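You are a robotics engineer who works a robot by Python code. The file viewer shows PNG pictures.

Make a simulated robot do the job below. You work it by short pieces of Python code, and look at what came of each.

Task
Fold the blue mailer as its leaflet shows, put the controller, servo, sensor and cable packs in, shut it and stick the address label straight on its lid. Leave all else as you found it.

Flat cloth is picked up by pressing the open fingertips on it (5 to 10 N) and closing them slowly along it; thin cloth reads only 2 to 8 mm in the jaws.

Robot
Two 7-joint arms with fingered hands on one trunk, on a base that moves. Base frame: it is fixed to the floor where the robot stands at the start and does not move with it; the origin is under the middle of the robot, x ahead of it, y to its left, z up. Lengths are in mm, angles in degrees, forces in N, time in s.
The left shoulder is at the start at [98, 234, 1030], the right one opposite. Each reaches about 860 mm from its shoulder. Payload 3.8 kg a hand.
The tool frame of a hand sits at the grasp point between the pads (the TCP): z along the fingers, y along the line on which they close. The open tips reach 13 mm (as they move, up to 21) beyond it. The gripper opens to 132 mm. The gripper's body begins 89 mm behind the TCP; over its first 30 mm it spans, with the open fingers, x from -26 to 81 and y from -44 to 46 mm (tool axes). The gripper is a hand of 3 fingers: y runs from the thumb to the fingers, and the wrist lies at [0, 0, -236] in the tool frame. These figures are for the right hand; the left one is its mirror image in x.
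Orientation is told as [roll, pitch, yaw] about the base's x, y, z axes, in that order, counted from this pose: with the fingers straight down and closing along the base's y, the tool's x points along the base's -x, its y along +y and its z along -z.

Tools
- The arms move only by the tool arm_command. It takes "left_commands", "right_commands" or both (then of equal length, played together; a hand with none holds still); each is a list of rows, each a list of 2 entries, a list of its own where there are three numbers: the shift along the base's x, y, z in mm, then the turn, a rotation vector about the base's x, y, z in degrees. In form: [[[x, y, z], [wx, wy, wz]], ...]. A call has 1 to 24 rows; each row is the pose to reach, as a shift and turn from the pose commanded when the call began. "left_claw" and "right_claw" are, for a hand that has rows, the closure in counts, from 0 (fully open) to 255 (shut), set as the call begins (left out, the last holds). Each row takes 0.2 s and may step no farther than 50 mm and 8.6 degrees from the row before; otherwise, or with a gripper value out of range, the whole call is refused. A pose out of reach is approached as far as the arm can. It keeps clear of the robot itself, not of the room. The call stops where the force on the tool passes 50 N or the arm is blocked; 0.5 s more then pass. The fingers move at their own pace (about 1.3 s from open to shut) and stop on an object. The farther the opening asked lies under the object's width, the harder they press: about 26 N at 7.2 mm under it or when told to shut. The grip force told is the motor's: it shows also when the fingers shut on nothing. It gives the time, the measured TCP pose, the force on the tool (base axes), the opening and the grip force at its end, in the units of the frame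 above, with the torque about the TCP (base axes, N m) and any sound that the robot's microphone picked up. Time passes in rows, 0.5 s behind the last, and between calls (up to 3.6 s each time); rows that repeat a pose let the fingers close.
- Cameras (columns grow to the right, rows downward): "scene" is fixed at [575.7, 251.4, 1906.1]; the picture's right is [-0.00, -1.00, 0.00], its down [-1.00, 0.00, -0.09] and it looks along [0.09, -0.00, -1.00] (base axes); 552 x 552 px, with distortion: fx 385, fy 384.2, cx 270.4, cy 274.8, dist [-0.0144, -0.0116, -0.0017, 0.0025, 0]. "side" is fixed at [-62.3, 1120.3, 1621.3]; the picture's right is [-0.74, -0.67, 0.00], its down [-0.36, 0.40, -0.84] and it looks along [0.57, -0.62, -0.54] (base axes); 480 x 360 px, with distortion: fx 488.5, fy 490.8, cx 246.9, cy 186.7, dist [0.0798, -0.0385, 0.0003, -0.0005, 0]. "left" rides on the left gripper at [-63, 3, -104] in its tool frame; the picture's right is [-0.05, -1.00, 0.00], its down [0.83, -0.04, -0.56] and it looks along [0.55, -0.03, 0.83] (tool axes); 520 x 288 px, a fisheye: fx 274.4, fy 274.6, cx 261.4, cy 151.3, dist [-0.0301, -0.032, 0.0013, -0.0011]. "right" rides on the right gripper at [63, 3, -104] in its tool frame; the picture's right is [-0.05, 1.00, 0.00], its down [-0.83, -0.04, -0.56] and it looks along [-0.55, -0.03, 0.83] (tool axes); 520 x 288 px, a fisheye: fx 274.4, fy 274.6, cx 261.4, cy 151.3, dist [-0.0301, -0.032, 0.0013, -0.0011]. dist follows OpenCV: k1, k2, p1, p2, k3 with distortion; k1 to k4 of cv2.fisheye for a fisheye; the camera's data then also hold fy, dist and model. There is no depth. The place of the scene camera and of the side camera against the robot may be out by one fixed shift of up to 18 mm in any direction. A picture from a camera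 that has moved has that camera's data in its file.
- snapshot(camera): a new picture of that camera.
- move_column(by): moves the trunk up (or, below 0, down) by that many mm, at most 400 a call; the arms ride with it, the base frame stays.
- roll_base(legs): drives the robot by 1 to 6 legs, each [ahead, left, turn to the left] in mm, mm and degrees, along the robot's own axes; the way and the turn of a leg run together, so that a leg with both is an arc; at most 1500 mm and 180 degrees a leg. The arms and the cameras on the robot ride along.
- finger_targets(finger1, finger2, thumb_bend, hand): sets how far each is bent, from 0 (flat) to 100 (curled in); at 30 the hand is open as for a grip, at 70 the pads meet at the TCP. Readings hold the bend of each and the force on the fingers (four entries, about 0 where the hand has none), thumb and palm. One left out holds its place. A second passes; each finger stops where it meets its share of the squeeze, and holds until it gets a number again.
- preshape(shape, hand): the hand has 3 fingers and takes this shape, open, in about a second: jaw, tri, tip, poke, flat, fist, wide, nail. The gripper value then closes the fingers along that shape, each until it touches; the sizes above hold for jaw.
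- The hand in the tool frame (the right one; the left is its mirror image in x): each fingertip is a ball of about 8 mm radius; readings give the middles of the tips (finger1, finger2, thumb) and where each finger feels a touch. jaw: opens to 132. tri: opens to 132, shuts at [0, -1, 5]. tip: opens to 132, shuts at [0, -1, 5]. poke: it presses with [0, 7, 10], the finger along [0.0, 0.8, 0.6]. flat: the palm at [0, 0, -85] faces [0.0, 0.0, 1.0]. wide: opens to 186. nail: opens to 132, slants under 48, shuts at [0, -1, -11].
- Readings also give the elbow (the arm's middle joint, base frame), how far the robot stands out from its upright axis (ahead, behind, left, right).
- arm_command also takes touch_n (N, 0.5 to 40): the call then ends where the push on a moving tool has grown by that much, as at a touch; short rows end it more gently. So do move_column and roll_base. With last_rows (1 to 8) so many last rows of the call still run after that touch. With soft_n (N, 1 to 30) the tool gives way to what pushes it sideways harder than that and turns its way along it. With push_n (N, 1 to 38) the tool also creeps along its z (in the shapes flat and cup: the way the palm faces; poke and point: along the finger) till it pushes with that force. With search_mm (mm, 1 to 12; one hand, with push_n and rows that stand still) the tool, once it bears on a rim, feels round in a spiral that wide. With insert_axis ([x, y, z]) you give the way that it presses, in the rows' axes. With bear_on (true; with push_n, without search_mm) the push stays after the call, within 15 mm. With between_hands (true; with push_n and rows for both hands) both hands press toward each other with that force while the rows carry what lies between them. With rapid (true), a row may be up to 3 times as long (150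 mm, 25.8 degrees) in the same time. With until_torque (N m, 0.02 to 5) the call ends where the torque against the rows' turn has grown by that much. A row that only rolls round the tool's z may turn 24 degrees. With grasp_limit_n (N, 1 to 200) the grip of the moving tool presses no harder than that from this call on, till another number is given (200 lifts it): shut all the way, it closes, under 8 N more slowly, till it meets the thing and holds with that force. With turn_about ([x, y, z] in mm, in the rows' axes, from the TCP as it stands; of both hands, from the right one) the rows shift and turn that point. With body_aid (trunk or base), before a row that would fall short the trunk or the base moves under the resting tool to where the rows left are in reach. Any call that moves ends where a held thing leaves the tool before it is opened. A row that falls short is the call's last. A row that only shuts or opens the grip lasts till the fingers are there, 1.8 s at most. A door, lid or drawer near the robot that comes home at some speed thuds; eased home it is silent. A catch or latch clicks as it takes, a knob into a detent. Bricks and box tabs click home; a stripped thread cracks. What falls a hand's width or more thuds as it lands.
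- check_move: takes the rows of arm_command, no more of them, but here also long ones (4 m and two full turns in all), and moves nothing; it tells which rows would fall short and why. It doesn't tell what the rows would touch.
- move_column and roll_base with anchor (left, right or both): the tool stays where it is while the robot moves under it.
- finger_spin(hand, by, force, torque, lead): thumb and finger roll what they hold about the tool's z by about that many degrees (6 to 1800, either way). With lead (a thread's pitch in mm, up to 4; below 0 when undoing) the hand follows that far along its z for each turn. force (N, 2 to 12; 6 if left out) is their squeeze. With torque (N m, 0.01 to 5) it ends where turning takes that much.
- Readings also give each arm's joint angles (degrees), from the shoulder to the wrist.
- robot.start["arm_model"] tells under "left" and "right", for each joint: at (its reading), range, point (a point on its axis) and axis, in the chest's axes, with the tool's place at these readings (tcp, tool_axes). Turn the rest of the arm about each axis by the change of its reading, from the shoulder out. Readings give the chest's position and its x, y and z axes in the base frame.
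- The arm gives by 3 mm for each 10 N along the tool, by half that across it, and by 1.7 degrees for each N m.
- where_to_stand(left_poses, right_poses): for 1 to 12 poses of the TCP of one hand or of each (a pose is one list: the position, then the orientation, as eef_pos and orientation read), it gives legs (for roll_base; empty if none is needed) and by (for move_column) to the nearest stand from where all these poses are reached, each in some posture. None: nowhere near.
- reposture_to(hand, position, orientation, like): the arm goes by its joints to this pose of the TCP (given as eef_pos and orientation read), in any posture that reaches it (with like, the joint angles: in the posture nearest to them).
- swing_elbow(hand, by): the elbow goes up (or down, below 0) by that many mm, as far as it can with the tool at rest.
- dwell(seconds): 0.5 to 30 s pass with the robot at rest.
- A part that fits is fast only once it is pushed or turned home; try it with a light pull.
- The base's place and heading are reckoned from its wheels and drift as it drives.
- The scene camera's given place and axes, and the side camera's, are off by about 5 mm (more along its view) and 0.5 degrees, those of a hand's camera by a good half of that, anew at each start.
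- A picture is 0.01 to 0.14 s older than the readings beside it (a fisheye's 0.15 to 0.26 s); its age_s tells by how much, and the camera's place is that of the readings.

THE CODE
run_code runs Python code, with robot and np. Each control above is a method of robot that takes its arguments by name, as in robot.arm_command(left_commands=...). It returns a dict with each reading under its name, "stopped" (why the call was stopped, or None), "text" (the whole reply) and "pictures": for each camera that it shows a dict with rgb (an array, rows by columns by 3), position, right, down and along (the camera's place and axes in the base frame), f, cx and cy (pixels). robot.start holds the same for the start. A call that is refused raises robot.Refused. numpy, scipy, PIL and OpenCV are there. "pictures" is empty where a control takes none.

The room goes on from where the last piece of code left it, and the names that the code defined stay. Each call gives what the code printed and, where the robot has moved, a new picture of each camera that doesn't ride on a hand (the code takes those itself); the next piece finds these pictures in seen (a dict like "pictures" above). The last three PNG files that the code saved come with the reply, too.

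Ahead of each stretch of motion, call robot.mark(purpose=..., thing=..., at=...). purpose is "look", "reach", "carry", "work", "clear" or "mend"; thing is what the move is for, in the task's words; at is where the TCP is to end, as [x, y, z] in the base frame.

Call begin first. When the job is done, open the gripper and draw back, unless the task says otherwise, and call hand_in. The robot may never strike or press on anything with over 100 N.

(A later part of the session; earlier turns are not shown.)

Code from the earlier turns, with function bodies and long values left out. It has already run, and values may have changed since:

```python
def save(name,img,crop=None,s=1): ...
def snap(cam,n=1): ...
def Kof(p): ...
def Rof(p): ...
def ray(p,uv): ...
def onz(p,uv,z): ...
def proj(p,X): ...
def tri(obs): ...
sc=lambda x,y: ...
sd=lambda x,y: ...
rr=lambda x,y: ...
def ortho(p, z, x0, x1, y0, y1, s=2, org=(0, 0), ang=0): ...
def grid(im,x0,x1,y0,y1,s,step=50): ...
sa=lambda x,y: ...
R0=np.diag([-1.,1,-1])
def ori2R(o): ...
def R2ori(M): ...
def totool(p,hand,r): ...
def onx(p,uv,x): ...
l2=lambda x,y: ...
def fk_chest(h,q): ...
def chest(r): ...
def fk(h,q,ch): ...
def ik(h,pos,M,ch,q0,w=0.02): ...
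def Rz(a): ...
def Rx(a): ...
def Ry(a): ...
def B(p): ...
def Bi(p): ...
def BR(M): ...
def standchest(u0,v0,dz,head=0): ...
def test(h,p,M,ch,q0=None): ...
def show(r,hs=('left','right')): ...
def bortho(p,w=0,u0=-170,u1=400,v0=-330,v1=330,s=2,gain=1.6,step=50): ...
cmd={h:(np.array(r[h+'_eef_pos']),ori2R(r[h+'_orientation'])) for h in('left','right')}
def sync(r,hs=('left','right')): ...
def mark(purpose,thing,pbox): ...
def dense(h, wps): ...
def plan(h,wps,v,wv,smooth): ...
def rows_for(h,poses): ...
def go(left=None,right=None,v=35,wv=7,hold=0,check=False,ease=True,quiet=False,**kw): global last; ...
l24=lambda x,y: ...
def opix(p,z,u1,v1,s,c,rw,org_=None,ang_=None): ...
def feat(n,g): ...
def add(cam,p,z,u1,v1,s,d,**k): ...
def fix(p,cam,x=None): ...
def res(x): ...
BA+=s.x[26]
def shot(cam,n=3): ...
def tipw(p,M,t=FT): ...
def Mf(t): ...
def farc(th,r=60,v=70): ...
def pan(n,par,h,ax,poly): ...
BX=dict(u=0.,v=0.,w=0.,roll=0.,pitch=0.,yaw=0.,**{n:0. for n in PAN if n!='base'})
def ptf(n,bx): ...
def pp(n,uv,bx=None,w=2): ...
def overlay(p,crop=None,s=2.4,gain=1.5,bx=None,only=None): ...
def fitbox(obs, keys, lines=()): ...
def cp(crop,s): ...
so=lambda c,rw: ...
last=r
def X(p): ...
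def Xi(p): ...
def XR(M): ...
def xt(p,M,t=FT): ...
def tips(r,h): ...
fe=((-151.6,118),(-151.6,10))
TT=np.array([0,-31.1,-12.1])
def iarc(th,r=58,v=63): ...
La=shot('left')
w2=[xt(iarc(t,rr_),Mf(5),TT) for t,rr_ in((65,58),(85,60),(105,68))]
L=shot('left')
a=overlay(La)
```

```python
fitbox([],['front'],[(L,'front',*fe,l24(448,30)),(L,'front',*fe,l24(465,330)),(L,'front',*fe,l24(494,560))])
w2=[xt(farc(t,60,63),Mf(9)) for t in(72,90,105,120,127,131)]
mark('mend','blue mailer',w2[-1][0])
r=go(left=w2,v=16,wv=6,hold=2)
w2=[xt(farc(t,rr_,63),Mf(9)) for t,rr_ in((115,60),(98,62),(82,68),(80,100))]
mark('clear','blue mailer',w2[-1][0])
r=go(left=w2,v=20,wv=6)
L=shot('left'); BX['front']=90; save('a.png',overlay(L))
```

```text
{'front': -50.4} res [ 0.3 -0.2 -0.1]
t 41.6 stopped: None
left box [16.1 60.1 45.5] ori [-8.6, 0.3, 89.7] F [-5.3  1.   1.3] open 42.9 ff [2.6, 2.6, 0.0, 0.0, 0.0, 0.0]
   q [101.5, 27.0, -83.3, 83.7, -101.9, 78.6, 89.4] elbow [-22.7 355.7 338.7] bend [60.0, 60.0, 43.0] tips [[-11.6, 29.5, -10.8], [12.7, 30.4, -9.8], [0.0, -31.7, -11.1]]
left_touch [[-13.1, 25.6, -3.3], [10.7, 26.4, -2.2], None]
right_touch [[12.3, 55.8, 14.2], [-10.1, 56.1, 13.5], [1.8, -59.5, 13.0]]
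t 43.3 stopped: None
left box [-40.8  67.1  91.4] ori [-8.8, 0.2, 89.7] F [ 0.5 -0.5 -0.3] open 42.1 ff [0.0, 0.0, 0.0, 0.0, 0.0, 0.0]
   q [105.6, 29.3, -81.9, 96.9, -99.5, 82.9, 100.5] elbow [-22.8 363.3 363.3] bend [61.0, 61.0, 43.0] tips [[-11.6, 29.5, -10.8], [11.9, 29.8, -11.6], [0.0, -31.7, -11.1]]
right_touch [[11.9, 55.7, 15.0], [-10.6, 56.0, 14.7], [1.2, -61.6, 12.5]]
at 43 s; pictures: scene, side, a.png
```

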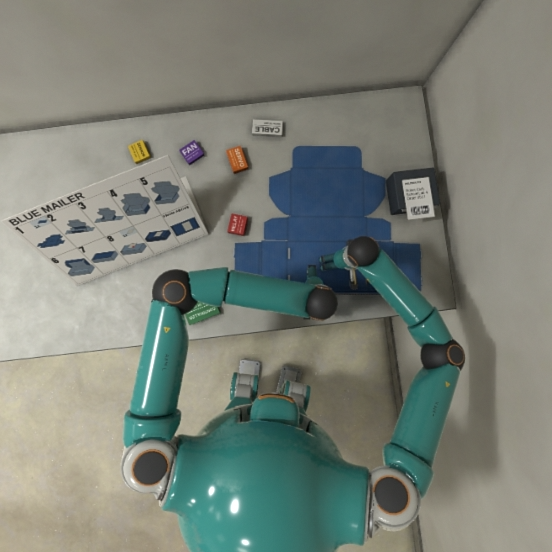

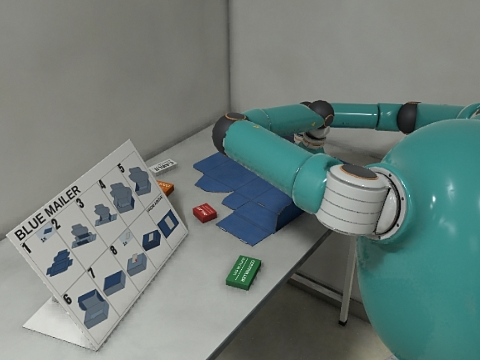

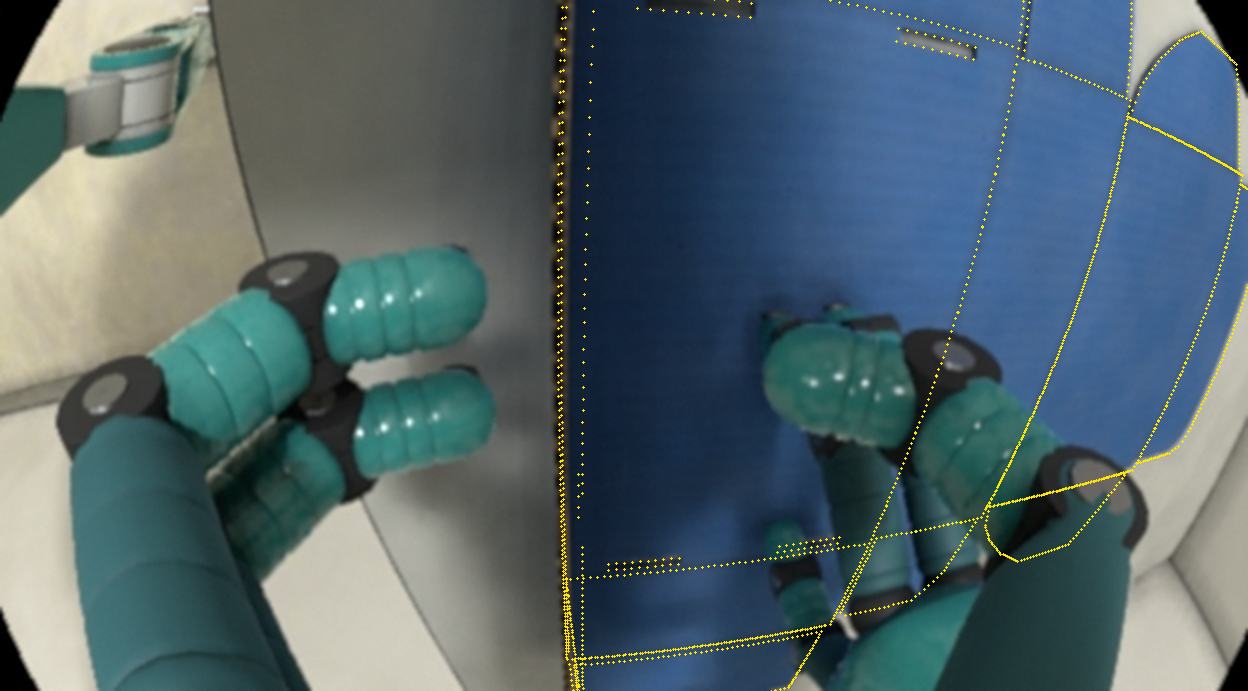

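```python
BX['front']=89
def Mb(e,rho=0): # left hand pointing to -v, e below horizontal, rolled by rho
    return Rx(-(90-e))@R0@Rz(-rho)
print(Mb(28).round(2).tolist(),Mb(10,90).round(2).tolist())
JT=np.array([0,30,5.])
hov=tipw([67,215,45],Mb(28),JT)
wl=[([-30,150,140],Rx(-10)@Rz(65)@R0),([20,210,110],Rx(-35)@Rz(25)@R0),hov]
go(left=wl,check=True)
mark('reach','blue mailer',hov[0])
r=robot.preshape(shape='jaw',hand='left')
r=go(left=wl,left_claw=170)
# drag: the holder's place in the box frame stays the same
pl_=Xi(Bi(last['right_eef_pos'])); Ml_=Rz(-BX['yaw'])@Rz(-BA)@ori2R(last['right_orientation'])
tgt=pl_+[-50,0,0]; print(pl_,tgt)
sync(last,['right'])
go(right=[(tgt,Ml_)],v=18,check=True)
mark('carry','blue mailer',tgt)
r=go(right=[(tgt,Ml_)],v=18,push_n=12,hold=1)
Sx=shot('scene'); BX.update(u=-50,v=0,yaw=0); save('a.png',overlay(Sx,(200,130,450,350),5,1.2))
L=shot('left'); save('b.png',overlay(L))
```

```text
[[-1.0, 0.0, 0.0], [0.0, 0.47, -0.88], [0.0, -0.88, -0.47]] [[-0.0, -1.0, 0.0], [-0.17, 0.0, -0.98], [0.98, -0.0, -0.17]]
every row is in reach
left fingertips at the last pose, as now bent (base frame): [[724.0, 330.0, 832.0], [700.0, 328.0, 832.0], [715.0, 300.0, 886.0]]
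t 48.1 stopped: None
left box [ 68.2 205.3  73.9] ori [-62.0, -0.1, 6.2] F [-0.  -1.2 -0.7] open 43.5 ff [0.1, 0.1, 0.0, 0.0, 0.0, 0.1]
   q [52.6, 65.5, -47.4, 99.4, -56.9, 35.6, -65.1] elbow [-107.   647.1  245.8] bend [57.0, 57.0, 57.0] tips [[-11.4, 30.3, 5.0], [12.0, 29.0, 5.3], [-0.2, -31.2, 4.4]]
right_touch [[12.1, 56.3, 13.6], None, [1.0, -60.0, 13.2]]
[ 13.1 -42.3  15.7] [-36.9 -42.3  15.7]
every row is in reach
right fingertips at the last pose, as now bent (base frame): [[612.0, 97.0, 781.0], [636.0, 102.0, 781.0], [648.0, -5.0, 782.0]]
t 49.6 stopped: None
right box [-35.4 -41.1  16.9] ori [0.4, -0.7, 12.8] F [ 4.8 -1.1 13.8] open 90.5 ff [11.8, 0.2, 0.0, 0.0, 2.6, 0.0]
   q [72.1, 48.0, -54.9, 99.4, -110.3, 92.7, 129.1] elbow [-264.4 -235.5  243.9] bend [43.0, 43.0, 43.0] tips [[12.1, 51.9, 4.8], [-12.6, 53.5, 5.7], [0.2, -53.6, 3.5]]
right_touch [[14.4, 54.9, 12.9], None, [3.1, -59.8, 12.8]]
at 50 s; pictures: scene, side, a.png, b.png
```

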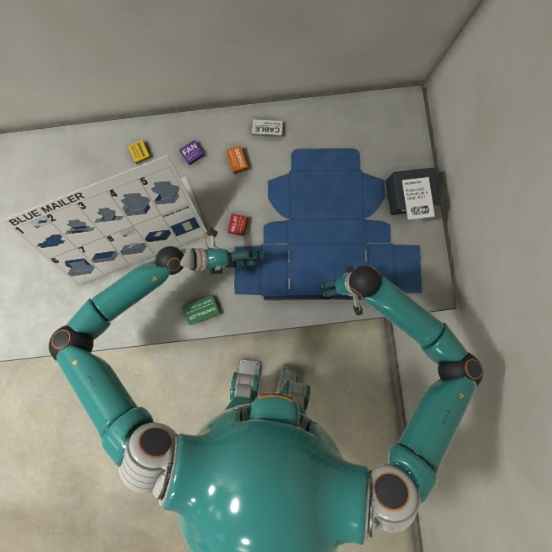

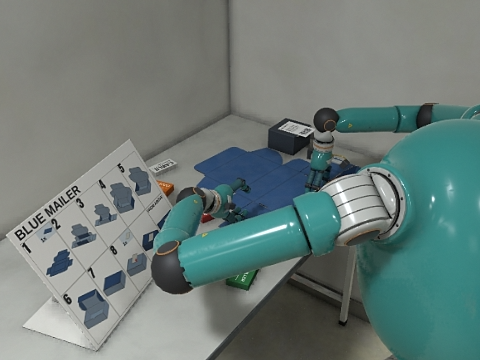

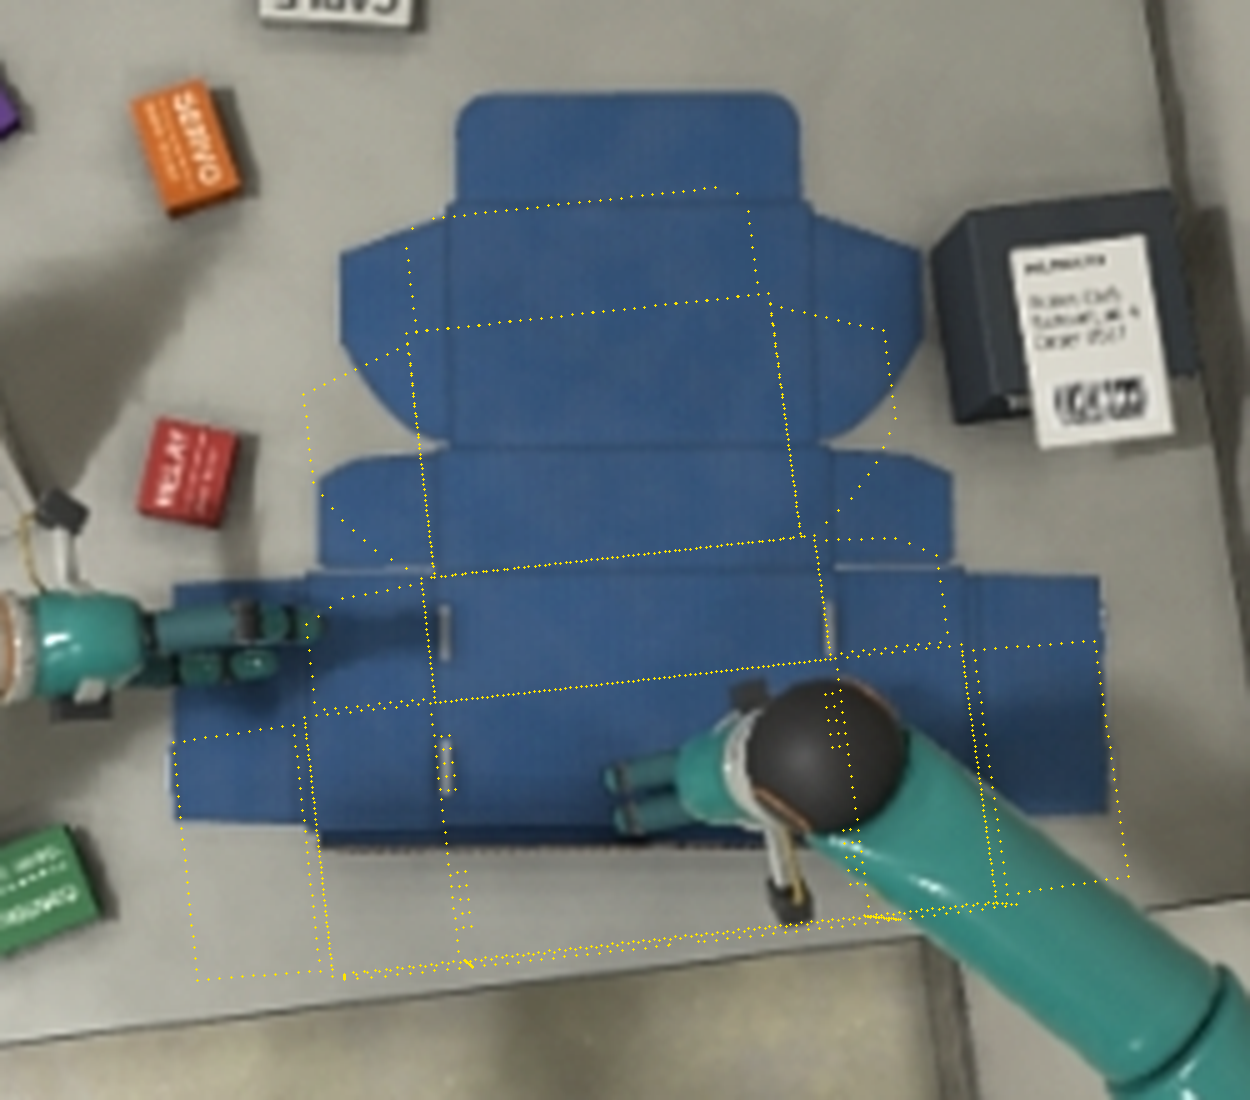

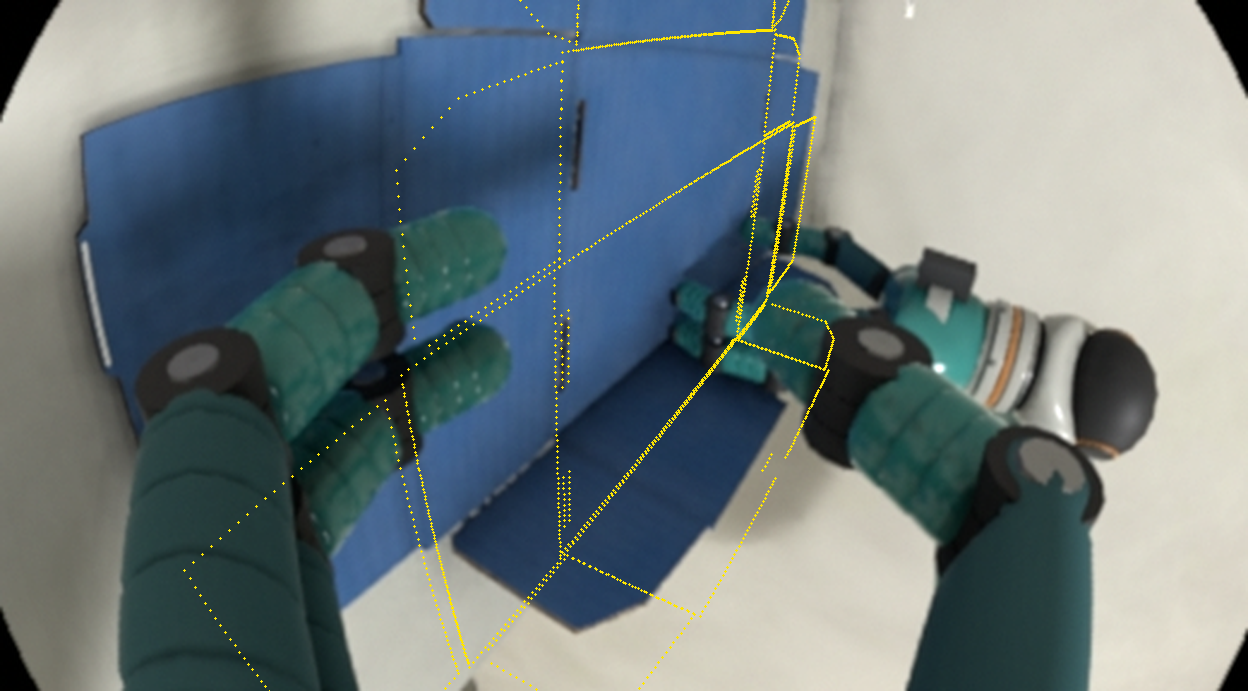

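```python
c5=cp((200,130),5)
BX.update(u=18,yaw=-6,v=-3)
fitbox([(Sx,'inL',(70.4,275.2),c5(174,583)),(Sx,'inL',(-70.4,275.2),c5(175,818)),(Sx,'inR',(70.4,-275.2),c5(1098,576)),(Sx,'inR',(-70.4,-275.2),c5(1106,813)),(Sx,'lfL',(271.5,175.7),c5(341,253)),(Sx,'lfR',(271.5,-175.7),c5(920,251))],['u','v','yaw'])
print(tips(last,'right'))
Mp=Rz(-6)@R0
wr=[([-28,-38,25],None),([-20,30,25],Mp)]
wp=[([-112,30,25],Mp)]
go(right=wr+wp,check=True)
mark('carry','blue mailer',wp[-1][0])
r=go(right=wr+wp,v=18,hold=1)
Sx=shot('scene'); BX.update(u=-50,v=0,yaw=0); save('a.png',overlay(Sx,(200,130,450,350),5,1.2))
L=shot('left'); save('b.png',overlay(L))
```

```text
{'u': 16.8, 'v': -1.9, 'yaw': -6.0} res [ 0.1 -0.1 -0.3  0.   0.   0.2  0.2 -0.  -0.2  0.1  0.2 -0.2]
[[-70.8   3.7  12.3]
 [-47.   10.6  11.7]
 [-36.5 -96.8  13. ]]
every row is in reach
right fingertips at the last pose, as now bent (base frame): [[539.0, 162.0, 792.0], [563.0, 163.0, 791.0], [552.0, 56.0, 794.0]]
t 52.3 stopped: None
right box [-115.6   28.4   16.8] ori [0.0, 0.6, 0.4] F [0.9 0.3 1.5] open 91.6 ff [1.0, 1.1, 0.1, 0.0, 0.4, 0.0]
   q [68.2, 44.1, -55.9, 116.9, -113.6, 99.7, 159.3] elbow [-269.7 -224.3  218.6] bend [42.0, 43.0, 43.0] tips [[11.5, 53.3, 6.3], [-12.6, 53.5, 5.7], [0.4, -53.8, 5.0]]
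right_touch [[15.0, 54.2, 8.8], [-16.4, 56.1, 13.9], [8.2, -55.0, 5.8]]
at 52 s; pictures: scene, side, a.png, b.png
```

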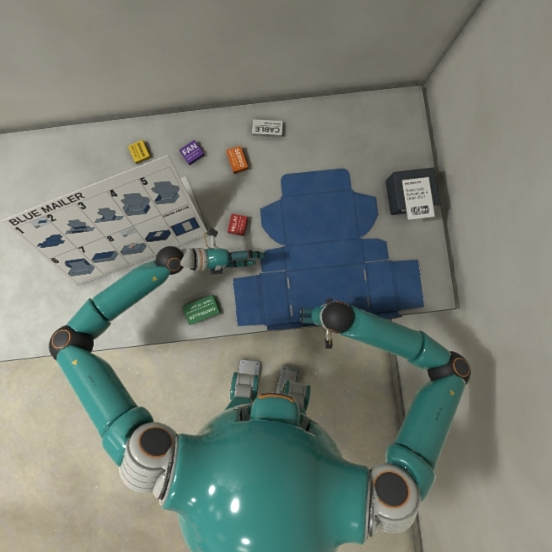

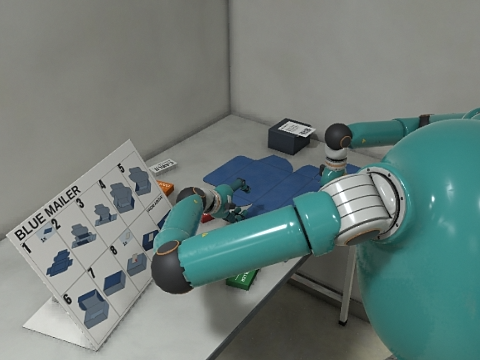

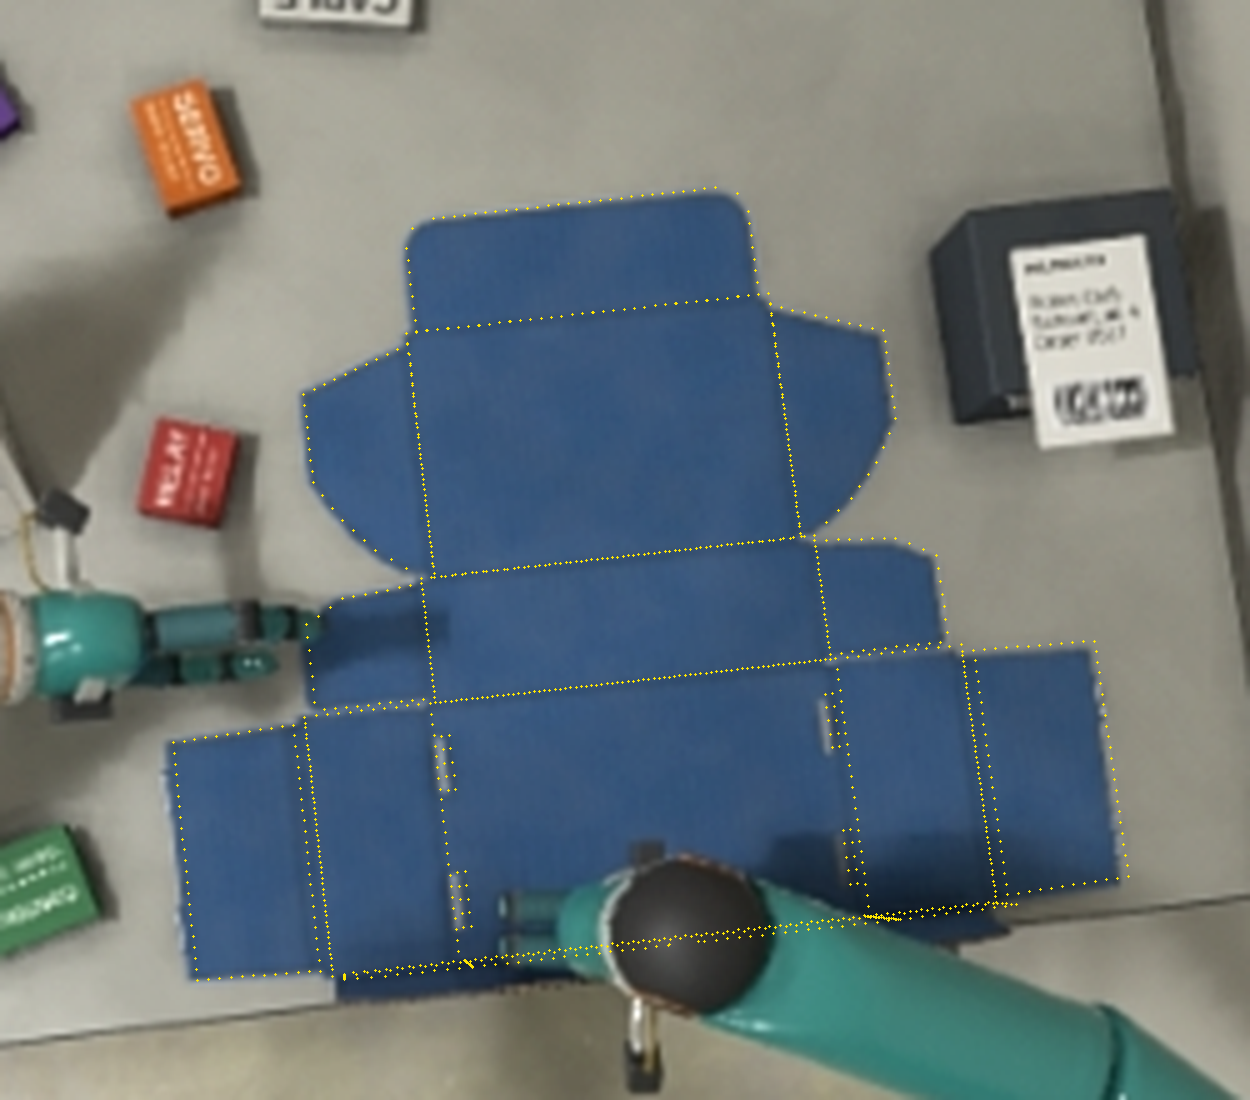

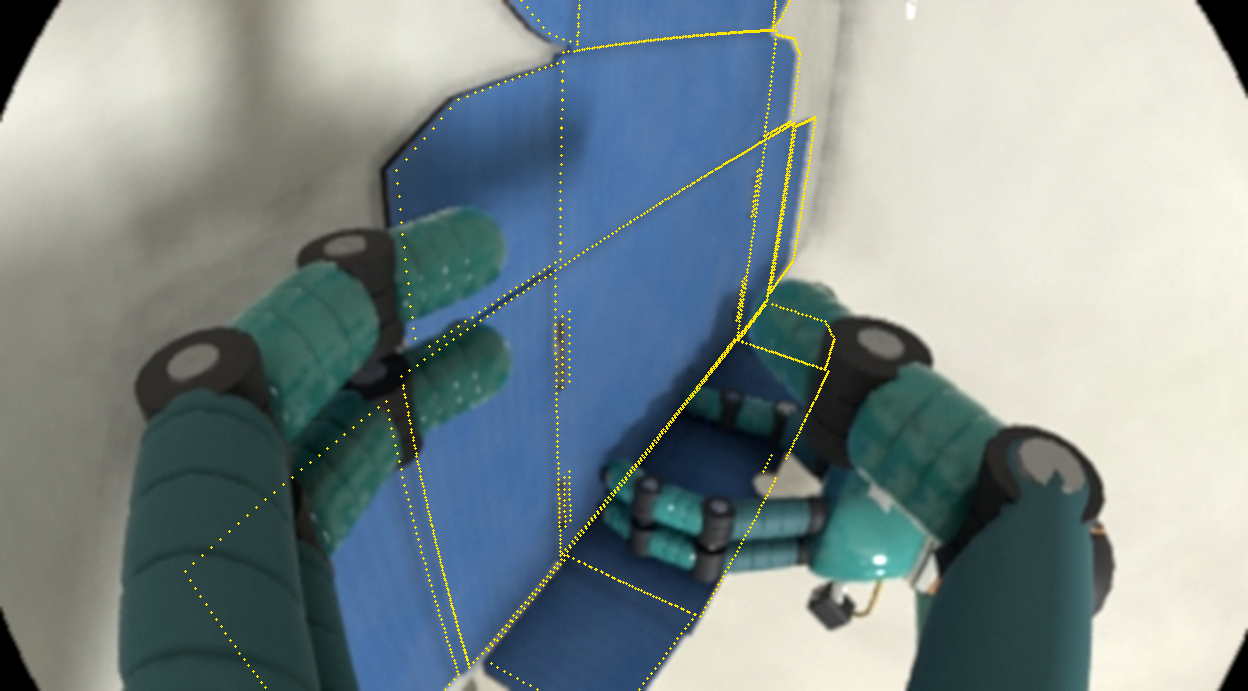

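```python
import re,ast
def cmdsync(h):
    t=robot.check_move(**{h+'_commands':[[[0,0,0],[0,0,0]]]})['text']
    T=np.array(ast.literal_eval(re.search(r'\(base frame\): (\[\[.*\]\])',t).group(1)))
    M=cmd[h][1]; p=T.mean(0)-M@np.array(last[h+'_fingertips']).mean(0)
    print(h,'commanded',Bi(p),'measured',Bi(last[h+'_eef_pos'])); cmd[h]=(p,M)
cmdsync('right')
BX.update(u=-50,v=2,yaw=-.3)
Mh=Rx(2.8)@Ry(-32)@R0
TH=np.array([6,-.5,4.5])
hp=xt([3,-5,20],Mh,TH)
wr=[([-85,20,45],Rz(-3)@Ry(-4)@R0),xt([0,0,42],Mh,TH),hp]
go(right=wr,check=True)
q=np.array(last['right_joint angles'])
for p,M in wr: q,e=ik('right',B(p),BR(M),chest(last),q); print(q,e)
```

```text
right commanded [-116.3   28.2   17.3] measured [-115.6   28.4   16.8]
every row is in reach
right fingertips at the last pose, as now bent (base frame): [[614.0, 140.0, 798.0], [635.0, 141.0, 811.0], [635.0, 34.0, 800.0]]
[  71.3   45.3  -54.2  116.2 -113.9   99.1  155.1] 0.000760617451590838
[  60.7   53.5  -54.2  129.5 -142.9   82.3  156.3] 0.008015784810449119
[  58.7   53.4  -55.5  127.1 -145.4   79.1  155.3] 0.0008728397438036192
at 52 s; pictures: scene, side
```

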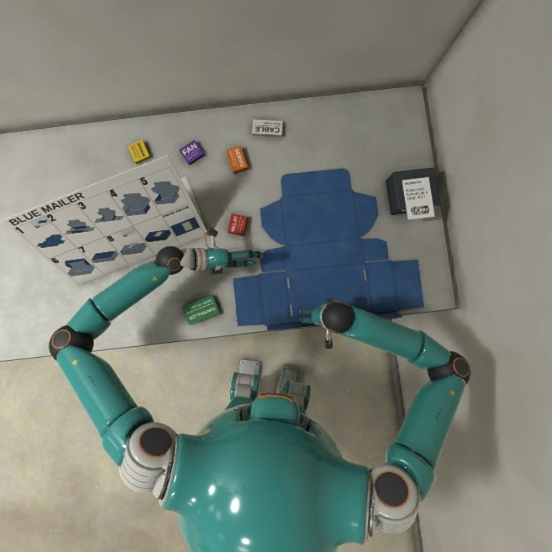

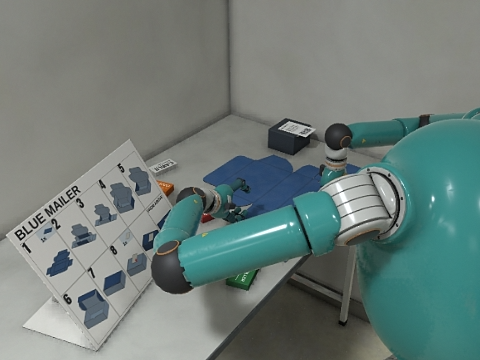

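```python
hp2=xt([3,-5,5.5],Mh,TH)
mark('work','blue mailer',hp2[0])
r=go(right=wr[:2]+[xt([3,-5,14],Mh,TH)],v=25,wv=7,right_claw=0,quiet=True)
r=go(right=[hp2],v=4,hold=2); print(tips(r,'right'))
Sx=shot('scene'); L=shot('left'); save('b.png',overlay(L))
```

```text
t 55.4 stopped: None
right box [-43.8  -1.8  17.2] ori [2.6, -31.4, 4.4] F [-1.9  0.2  8.8] open 131.1 ff [2.5, 0.0, 0.0, 0.1, 6.5, 0.0]
   q [59.0, 52.7, -56.9, 125.8, -145.9, 78.9, 155.5] elbow [-327.6 -259.8  209. ] bend [29.0, 30.0, 31.0] tips [[12.2, 74.2, 4.8], [-12.2, 73.9, 5.0], [-0.5, -76.2, 3.3]]
right_touch [[16.2, 80.2, 10.6], None, [5.3, -84.3, 10.2]]
[[ -1.3  70.8   9.6]
 [ 19.6  69.9  22.2]
 [  7.9 -79.9  11.7]]
at 55 s; pictures: scene, side, b.png
```

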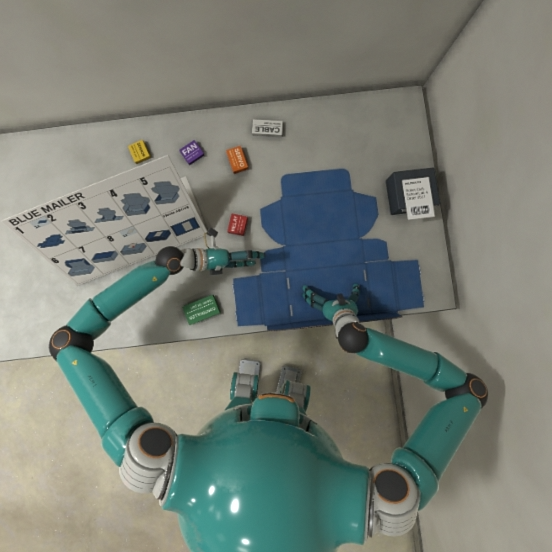

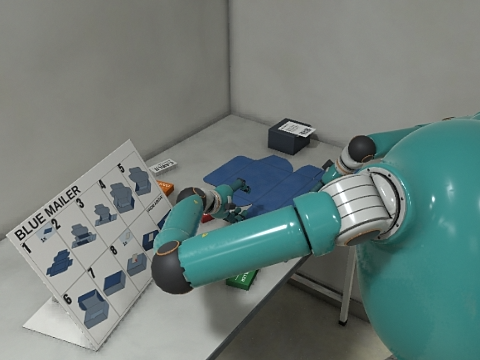

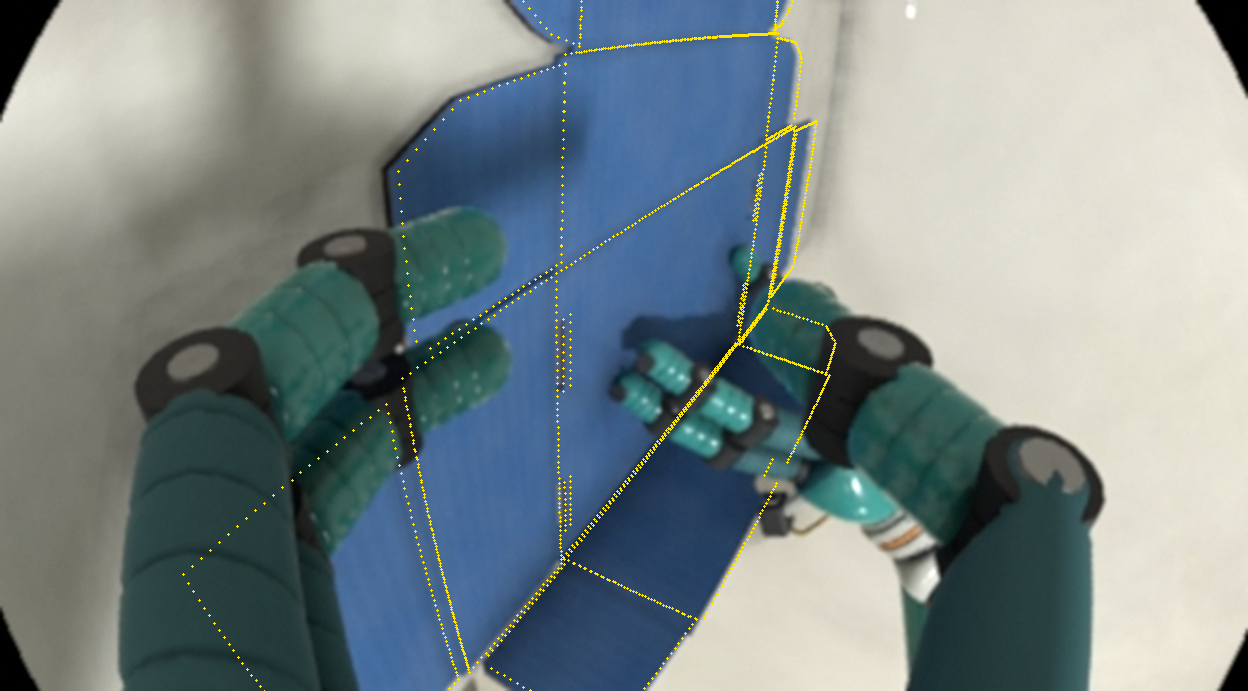

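```python
Mh=Rx(2.0)@Ry(-32)@R0
hp2=xt([3,-5,0],Mh,TH)
JT=np.array([0,29.7,5.1])
BX['v']=3
e0=xt([117,206,6],Mb(28),JT)
mark('reach','blue mailer',e0[0])
r=go(right=[hp2],left=[xt([117,207,16],Mb(28),JT)],v=12,quiet=True)
r=go(left=[e0],v=4,hold=3); show(r,['right']); print(tips(r,'left'))
L=shot('left'); save('b.png',overlay(L))
```

```text
t 58.9 stopped: None
left box [ 69.9 197.4  40.9] ori [-61.6, -0.2, 6.4] F [-1.1  2.2 11. ] open 42.6 ff [5.2, 5.5, 0.0, 0.1, 0.0, 0.0]
   q [51.4, 61.4, -48.4, 95.2, -58.1, 35.4, -68.2] elbow [-109.6  634.8  224.3] bend [58.0, 58.0, 57.0] tips [[-12.0, 28.1, 4.6], [12.3, 27.9, 5.4], [-0.2, -31.2, 4.4]]
left_touch [[-11.2, 49.8, -7.1], [12.1, 50.0, -6.6], None]
right_touch [[16.0, 82.3, 9.4], None, [5.5, -84.0, 10.1]]
t 58.9 stopped: None
right box [-43.4  -2.4  17.1] ori [2.4, -31.9, 4.7] F [-2.1 -3.5 20.4] open 131.7 ff [11.4, 0.0, 0.1, 0.0, 9.1, 0.0]
   q [58.7, 52.6, -56.9, 125.7, -146.7, 78.7, 155.3] elbow [-326.7 -259.   208.2] bend [29.0, 30.0, 30.0] tips [[12.2, 74.2, 4.8], [-12.2, 73.9, 5.0], [0.6, -76.8, 4.3]]
left_touch [[-11.2, 49.8, -7.1], [12.1, 50.0, -6.6], None]
right_touch [[16.0, 82.3, 9.4], None, [5.5, -84.0, 10.1]]
[[130.9 204.4  14. ]
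 [106.6 203.5  13.7]
 [119.1 176.3  66.3]]
at 59 s; pictures: scene, side, b.png
```

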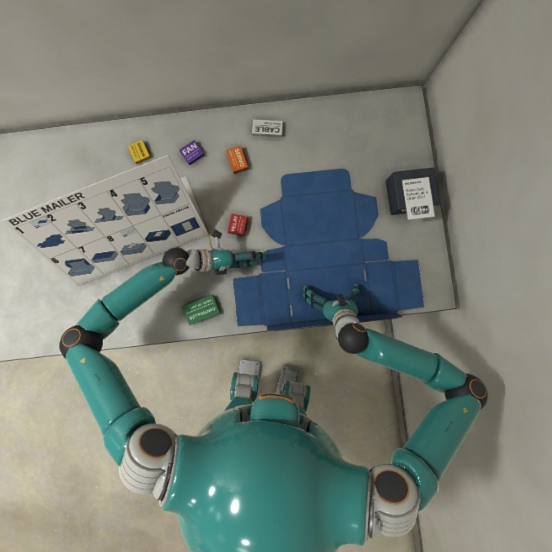

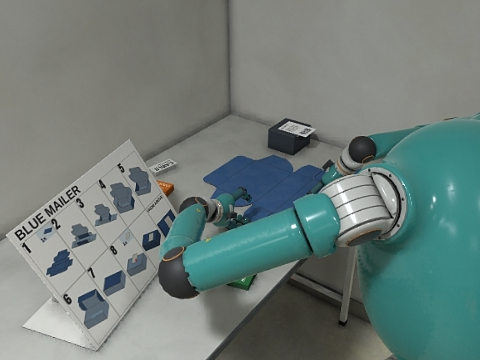

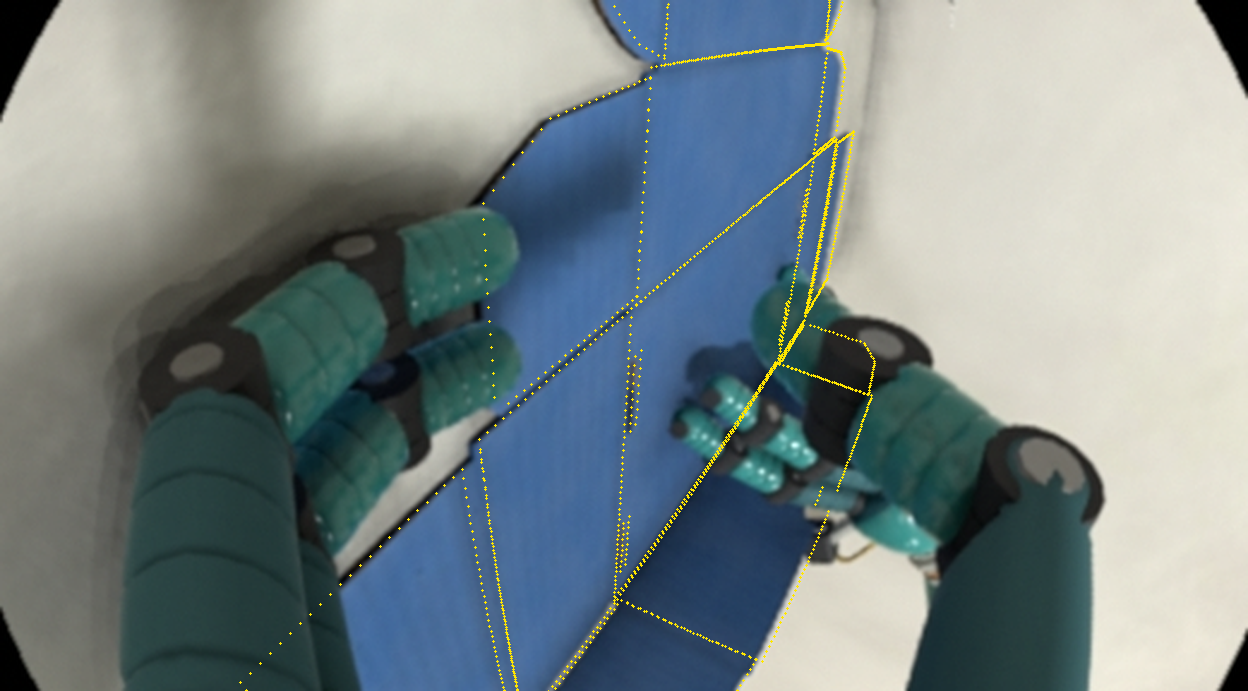

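```python
Lt=totool(L,'left',r)
for n,uv,x in [('f j2',l24(197,360),-23.5),('f j3',l24(353,246),-22),('th j2',l24(1051,462),-11.5),('th j3',l24(880,342),-10),('th nail',l24(785,267),-4)]: print(n,onx(Lt,uv,x))
print(proj(Lt,r['left_fingertips'])*2.4)
save('a.png',L['rgb'],(280,90,400,170),10)
```

```text
f j2 [-23.5  48.4 -49.1]
f j3 [-22.   41.5 -17.5]
th j2 [-11.5 -51.2 -46.4]
th j3 [-10.  -35.5 -17.2]
th nail [ -4.  -29.1  20. ]
[[478.2 246.6]
 [488.1 362.3]
 [808.6 322.7]]
at 59 s; pictures: a.png
```

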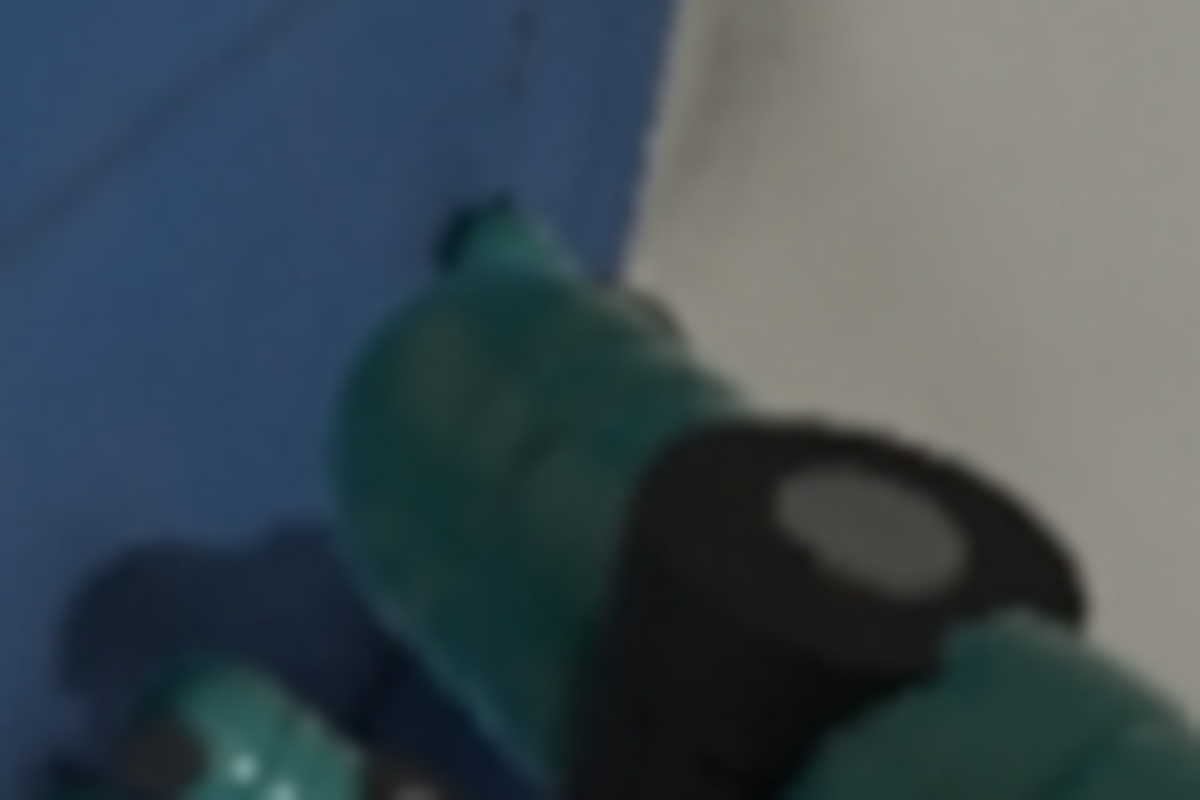

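```python
e1=xt([115,203,12],Mb(63),JT); e0=xt([115,201,7.0],Mb(63),JT)
mark('reach','blue mailer',e0[0])
r=go(left=[xt([117,206,16],Mb(36),JT),xt([116,204,15],Mb(50),JT),e1,e0],v=14,wv=6,hold=3); print(tips(r,'left'))
L=shot('left'); save('b.png',overlay(L))
```

```text
t 61.5 stopped: None
left box [ 67.4 178.8  26. ] ori [-27.1, -0.2, 6.1] F [-0.3 -0.4  3. ] open 43.3 ff [1.4, 0.9, 0.0, 0.0, 0.0, 0.0]
   q [82.7, 58.4, -75.2, 97.6, -90.6, 50.6, -20.3] elbow [-36.3 557.1 311.8] bend [57.0, 57.0, 57.0] tips [[-11.7, 30.4, 5.1], [12.1, 28.7, 5.8], [-0.2, -31.2, 4.4]]
left_touch [[-12.1, 29.1, 15.2], [11.9, 29.3, 16.1], None]
right_touch [[15.9, 81.7, 11.2], None, [4.6, -83.4, 11.5]]
[[128.2 201.2   7.7]
 [104.4 199.4   7.7]
 [116.7 146.7  36.3]]
at 62 s; pictures: scene, side, b.png
```

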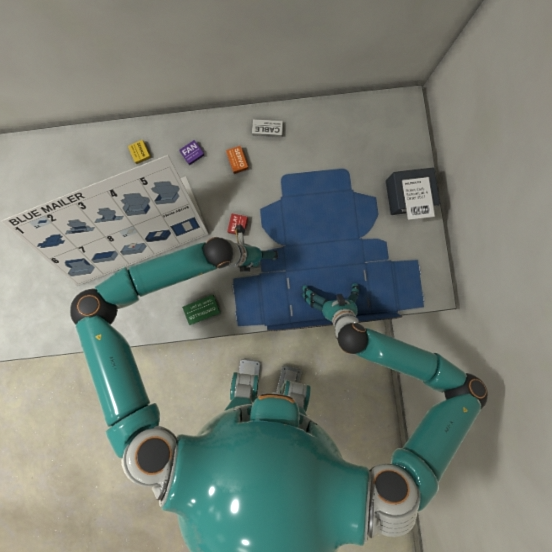

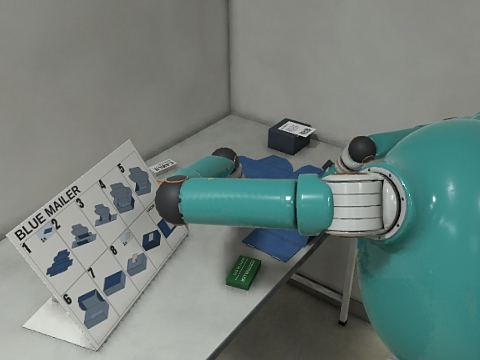

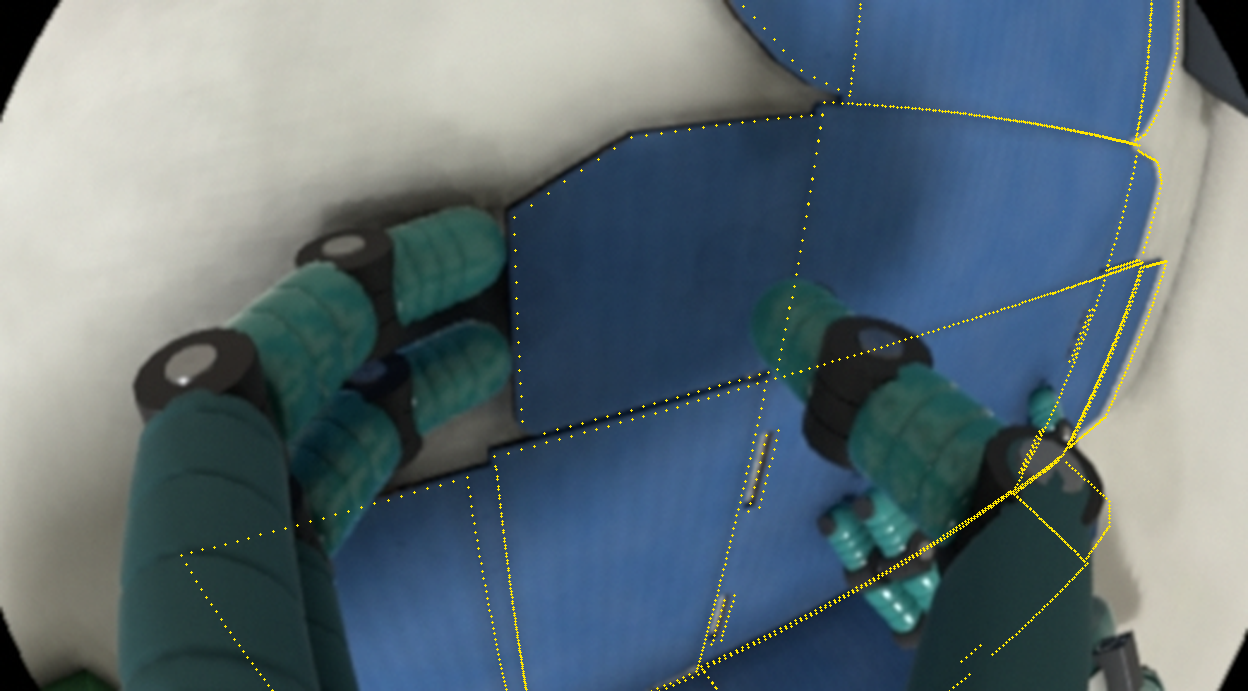

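```python
e2=xt([115,181,7.0],Mb(63),JT)
mark('work','blue mailer',e2[0])
r=go(left=[e2],v=3,ease=False,touch_n=6); print(tips(r,'left'))
L=shot('left'); save('b.png',overlay(L))
```

```text
t 63.0 stopped: stopped in row 5 (left hand): the force on the tool changed by as much as was asked; the commanded pose now lies on the row's line, as far along as the tool got
left box [ 68.4 172.2  26.4] ori [-26.8, -0.2, 6.1] F [1.1 1.6 0.3] open 44.6 ff [1.2, 0.7, 0.0, 0.0, 0.0, 0.0]
   q [83.4, 57.2, -75.3, 97.0, -91.3, 51.2, -19.2] elbow [-34.  552.  308.4] bend [56.0, 56.0, 57.0] tips [[-11.9, 31.1, 4.9], [11.6, 31.1, 5.2], [-0.2, -31.2, 4.4]]
left_touch [[-11.1, 28.1, 11.7], [12.1, 27.7, 12.2], None]
right_touch [[15.3, 72.2, 14.6], None, [5.3, -77.0, 14.3]]
[[129.4 195.4   8. ]
 [105.9 195.2   7.7]
 [117.7 140.   36.5]]
at 63 s; pictures: scene, side, b.png
```

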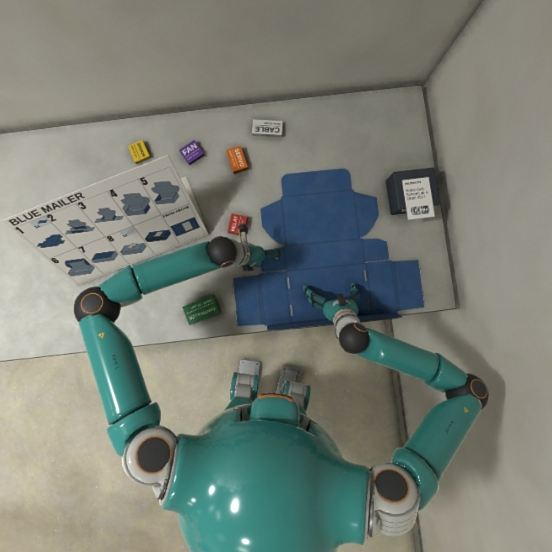

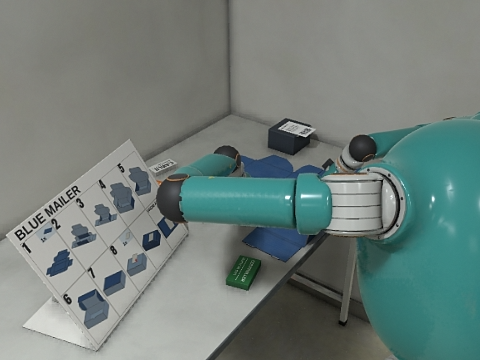

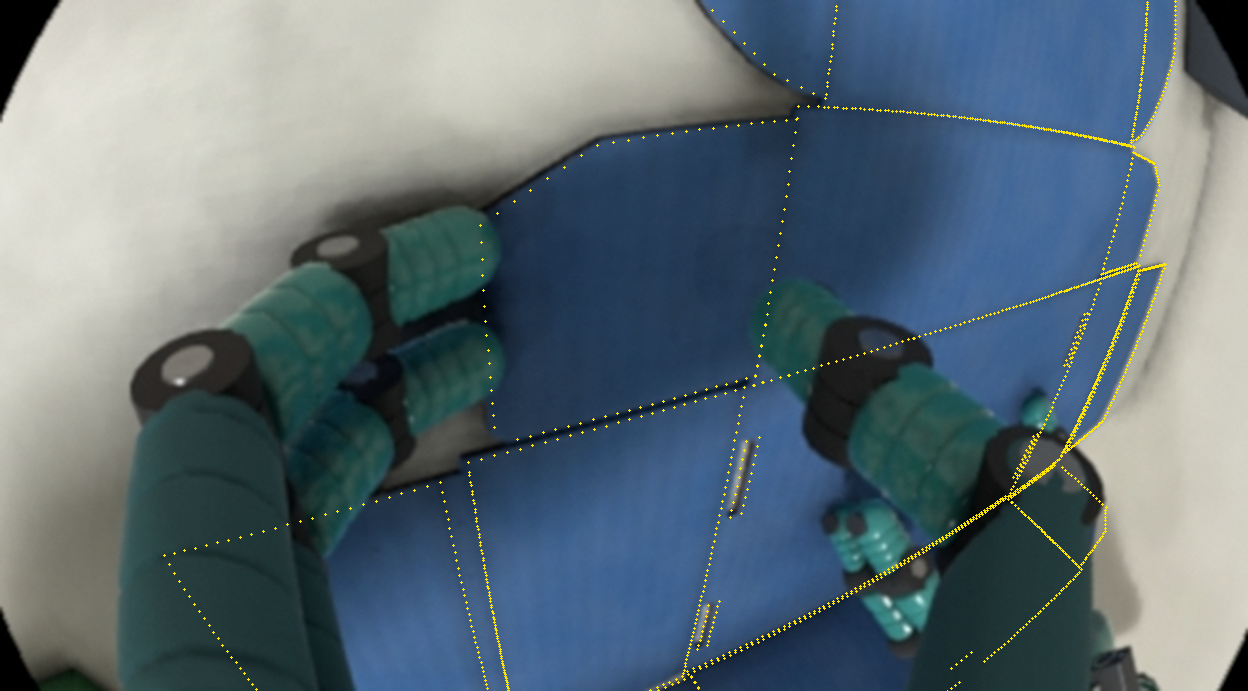

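```python
show(r); cmdsync('left'); cmdsync('right')
L=shot('left',8); im=np.clip(L['rgb'].astype(float)*2.2,0,255).astype(np.uint8); save('a.png',im,(140,60,260,200),9)
```

```text
t 63.0 stopped: stopped in row 5 (left hand): the force on the tool changed by as much as was asked; the commanded pose now lies on the row's line, as far along as the tool got
left box [ 68.4 172.2  26.4] ori [-26.8, -0.2, 6.1] F [1.1 1.6 0.3] open 44.6 ff [1.2, 0.7, 0.0, 0.0, 0.0, 0.0]
   q [83.4, 57.2, -75.3, 97.0, -91.3, 51.2, -19.2] elbow [-34.  552.  308.4] bend [56.0, 56.0, 57.0] tips [[-11.9, 31.1, 4.9], [11.6, 31.1, 5.2], [-0.2, -31.2, 4.4]]
right box [-42.8  -0.4  19.5] ori [3.1, -32.1, 4.8] F [-1.  -0.2  6.5] open 131.9 ff [5.0, 0.1, 0.1, 0.0, 1.1, 0.1]
   q [58.6, 52.9, -56.4, 126.2, -146.3, 78.3, 155.1] elbow [-328.4 -263.   206.9] bend [34.0, 30.0, 30.0] tips [[12.4, 65.8, 7.8], [-12.2, 73.9, 5.0], [-0.3, -69.1, 6.3]]
left_touch [[-11.1, 28.1, 11.7], [12.1, 27.7, 12.2], None]
right_touch [[15.3, 72.2, 14.6], None, [5.3, -77.0, 14.3]]
left commanded [ 66.7 171.4  25. ] measured [ 68.4 172.2  26.4]
right commanded [-42.2  -0.8  16.9] measured [-42.8  -0.4  19.5]
at 63 s; pictures: scene, side, a.png
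```

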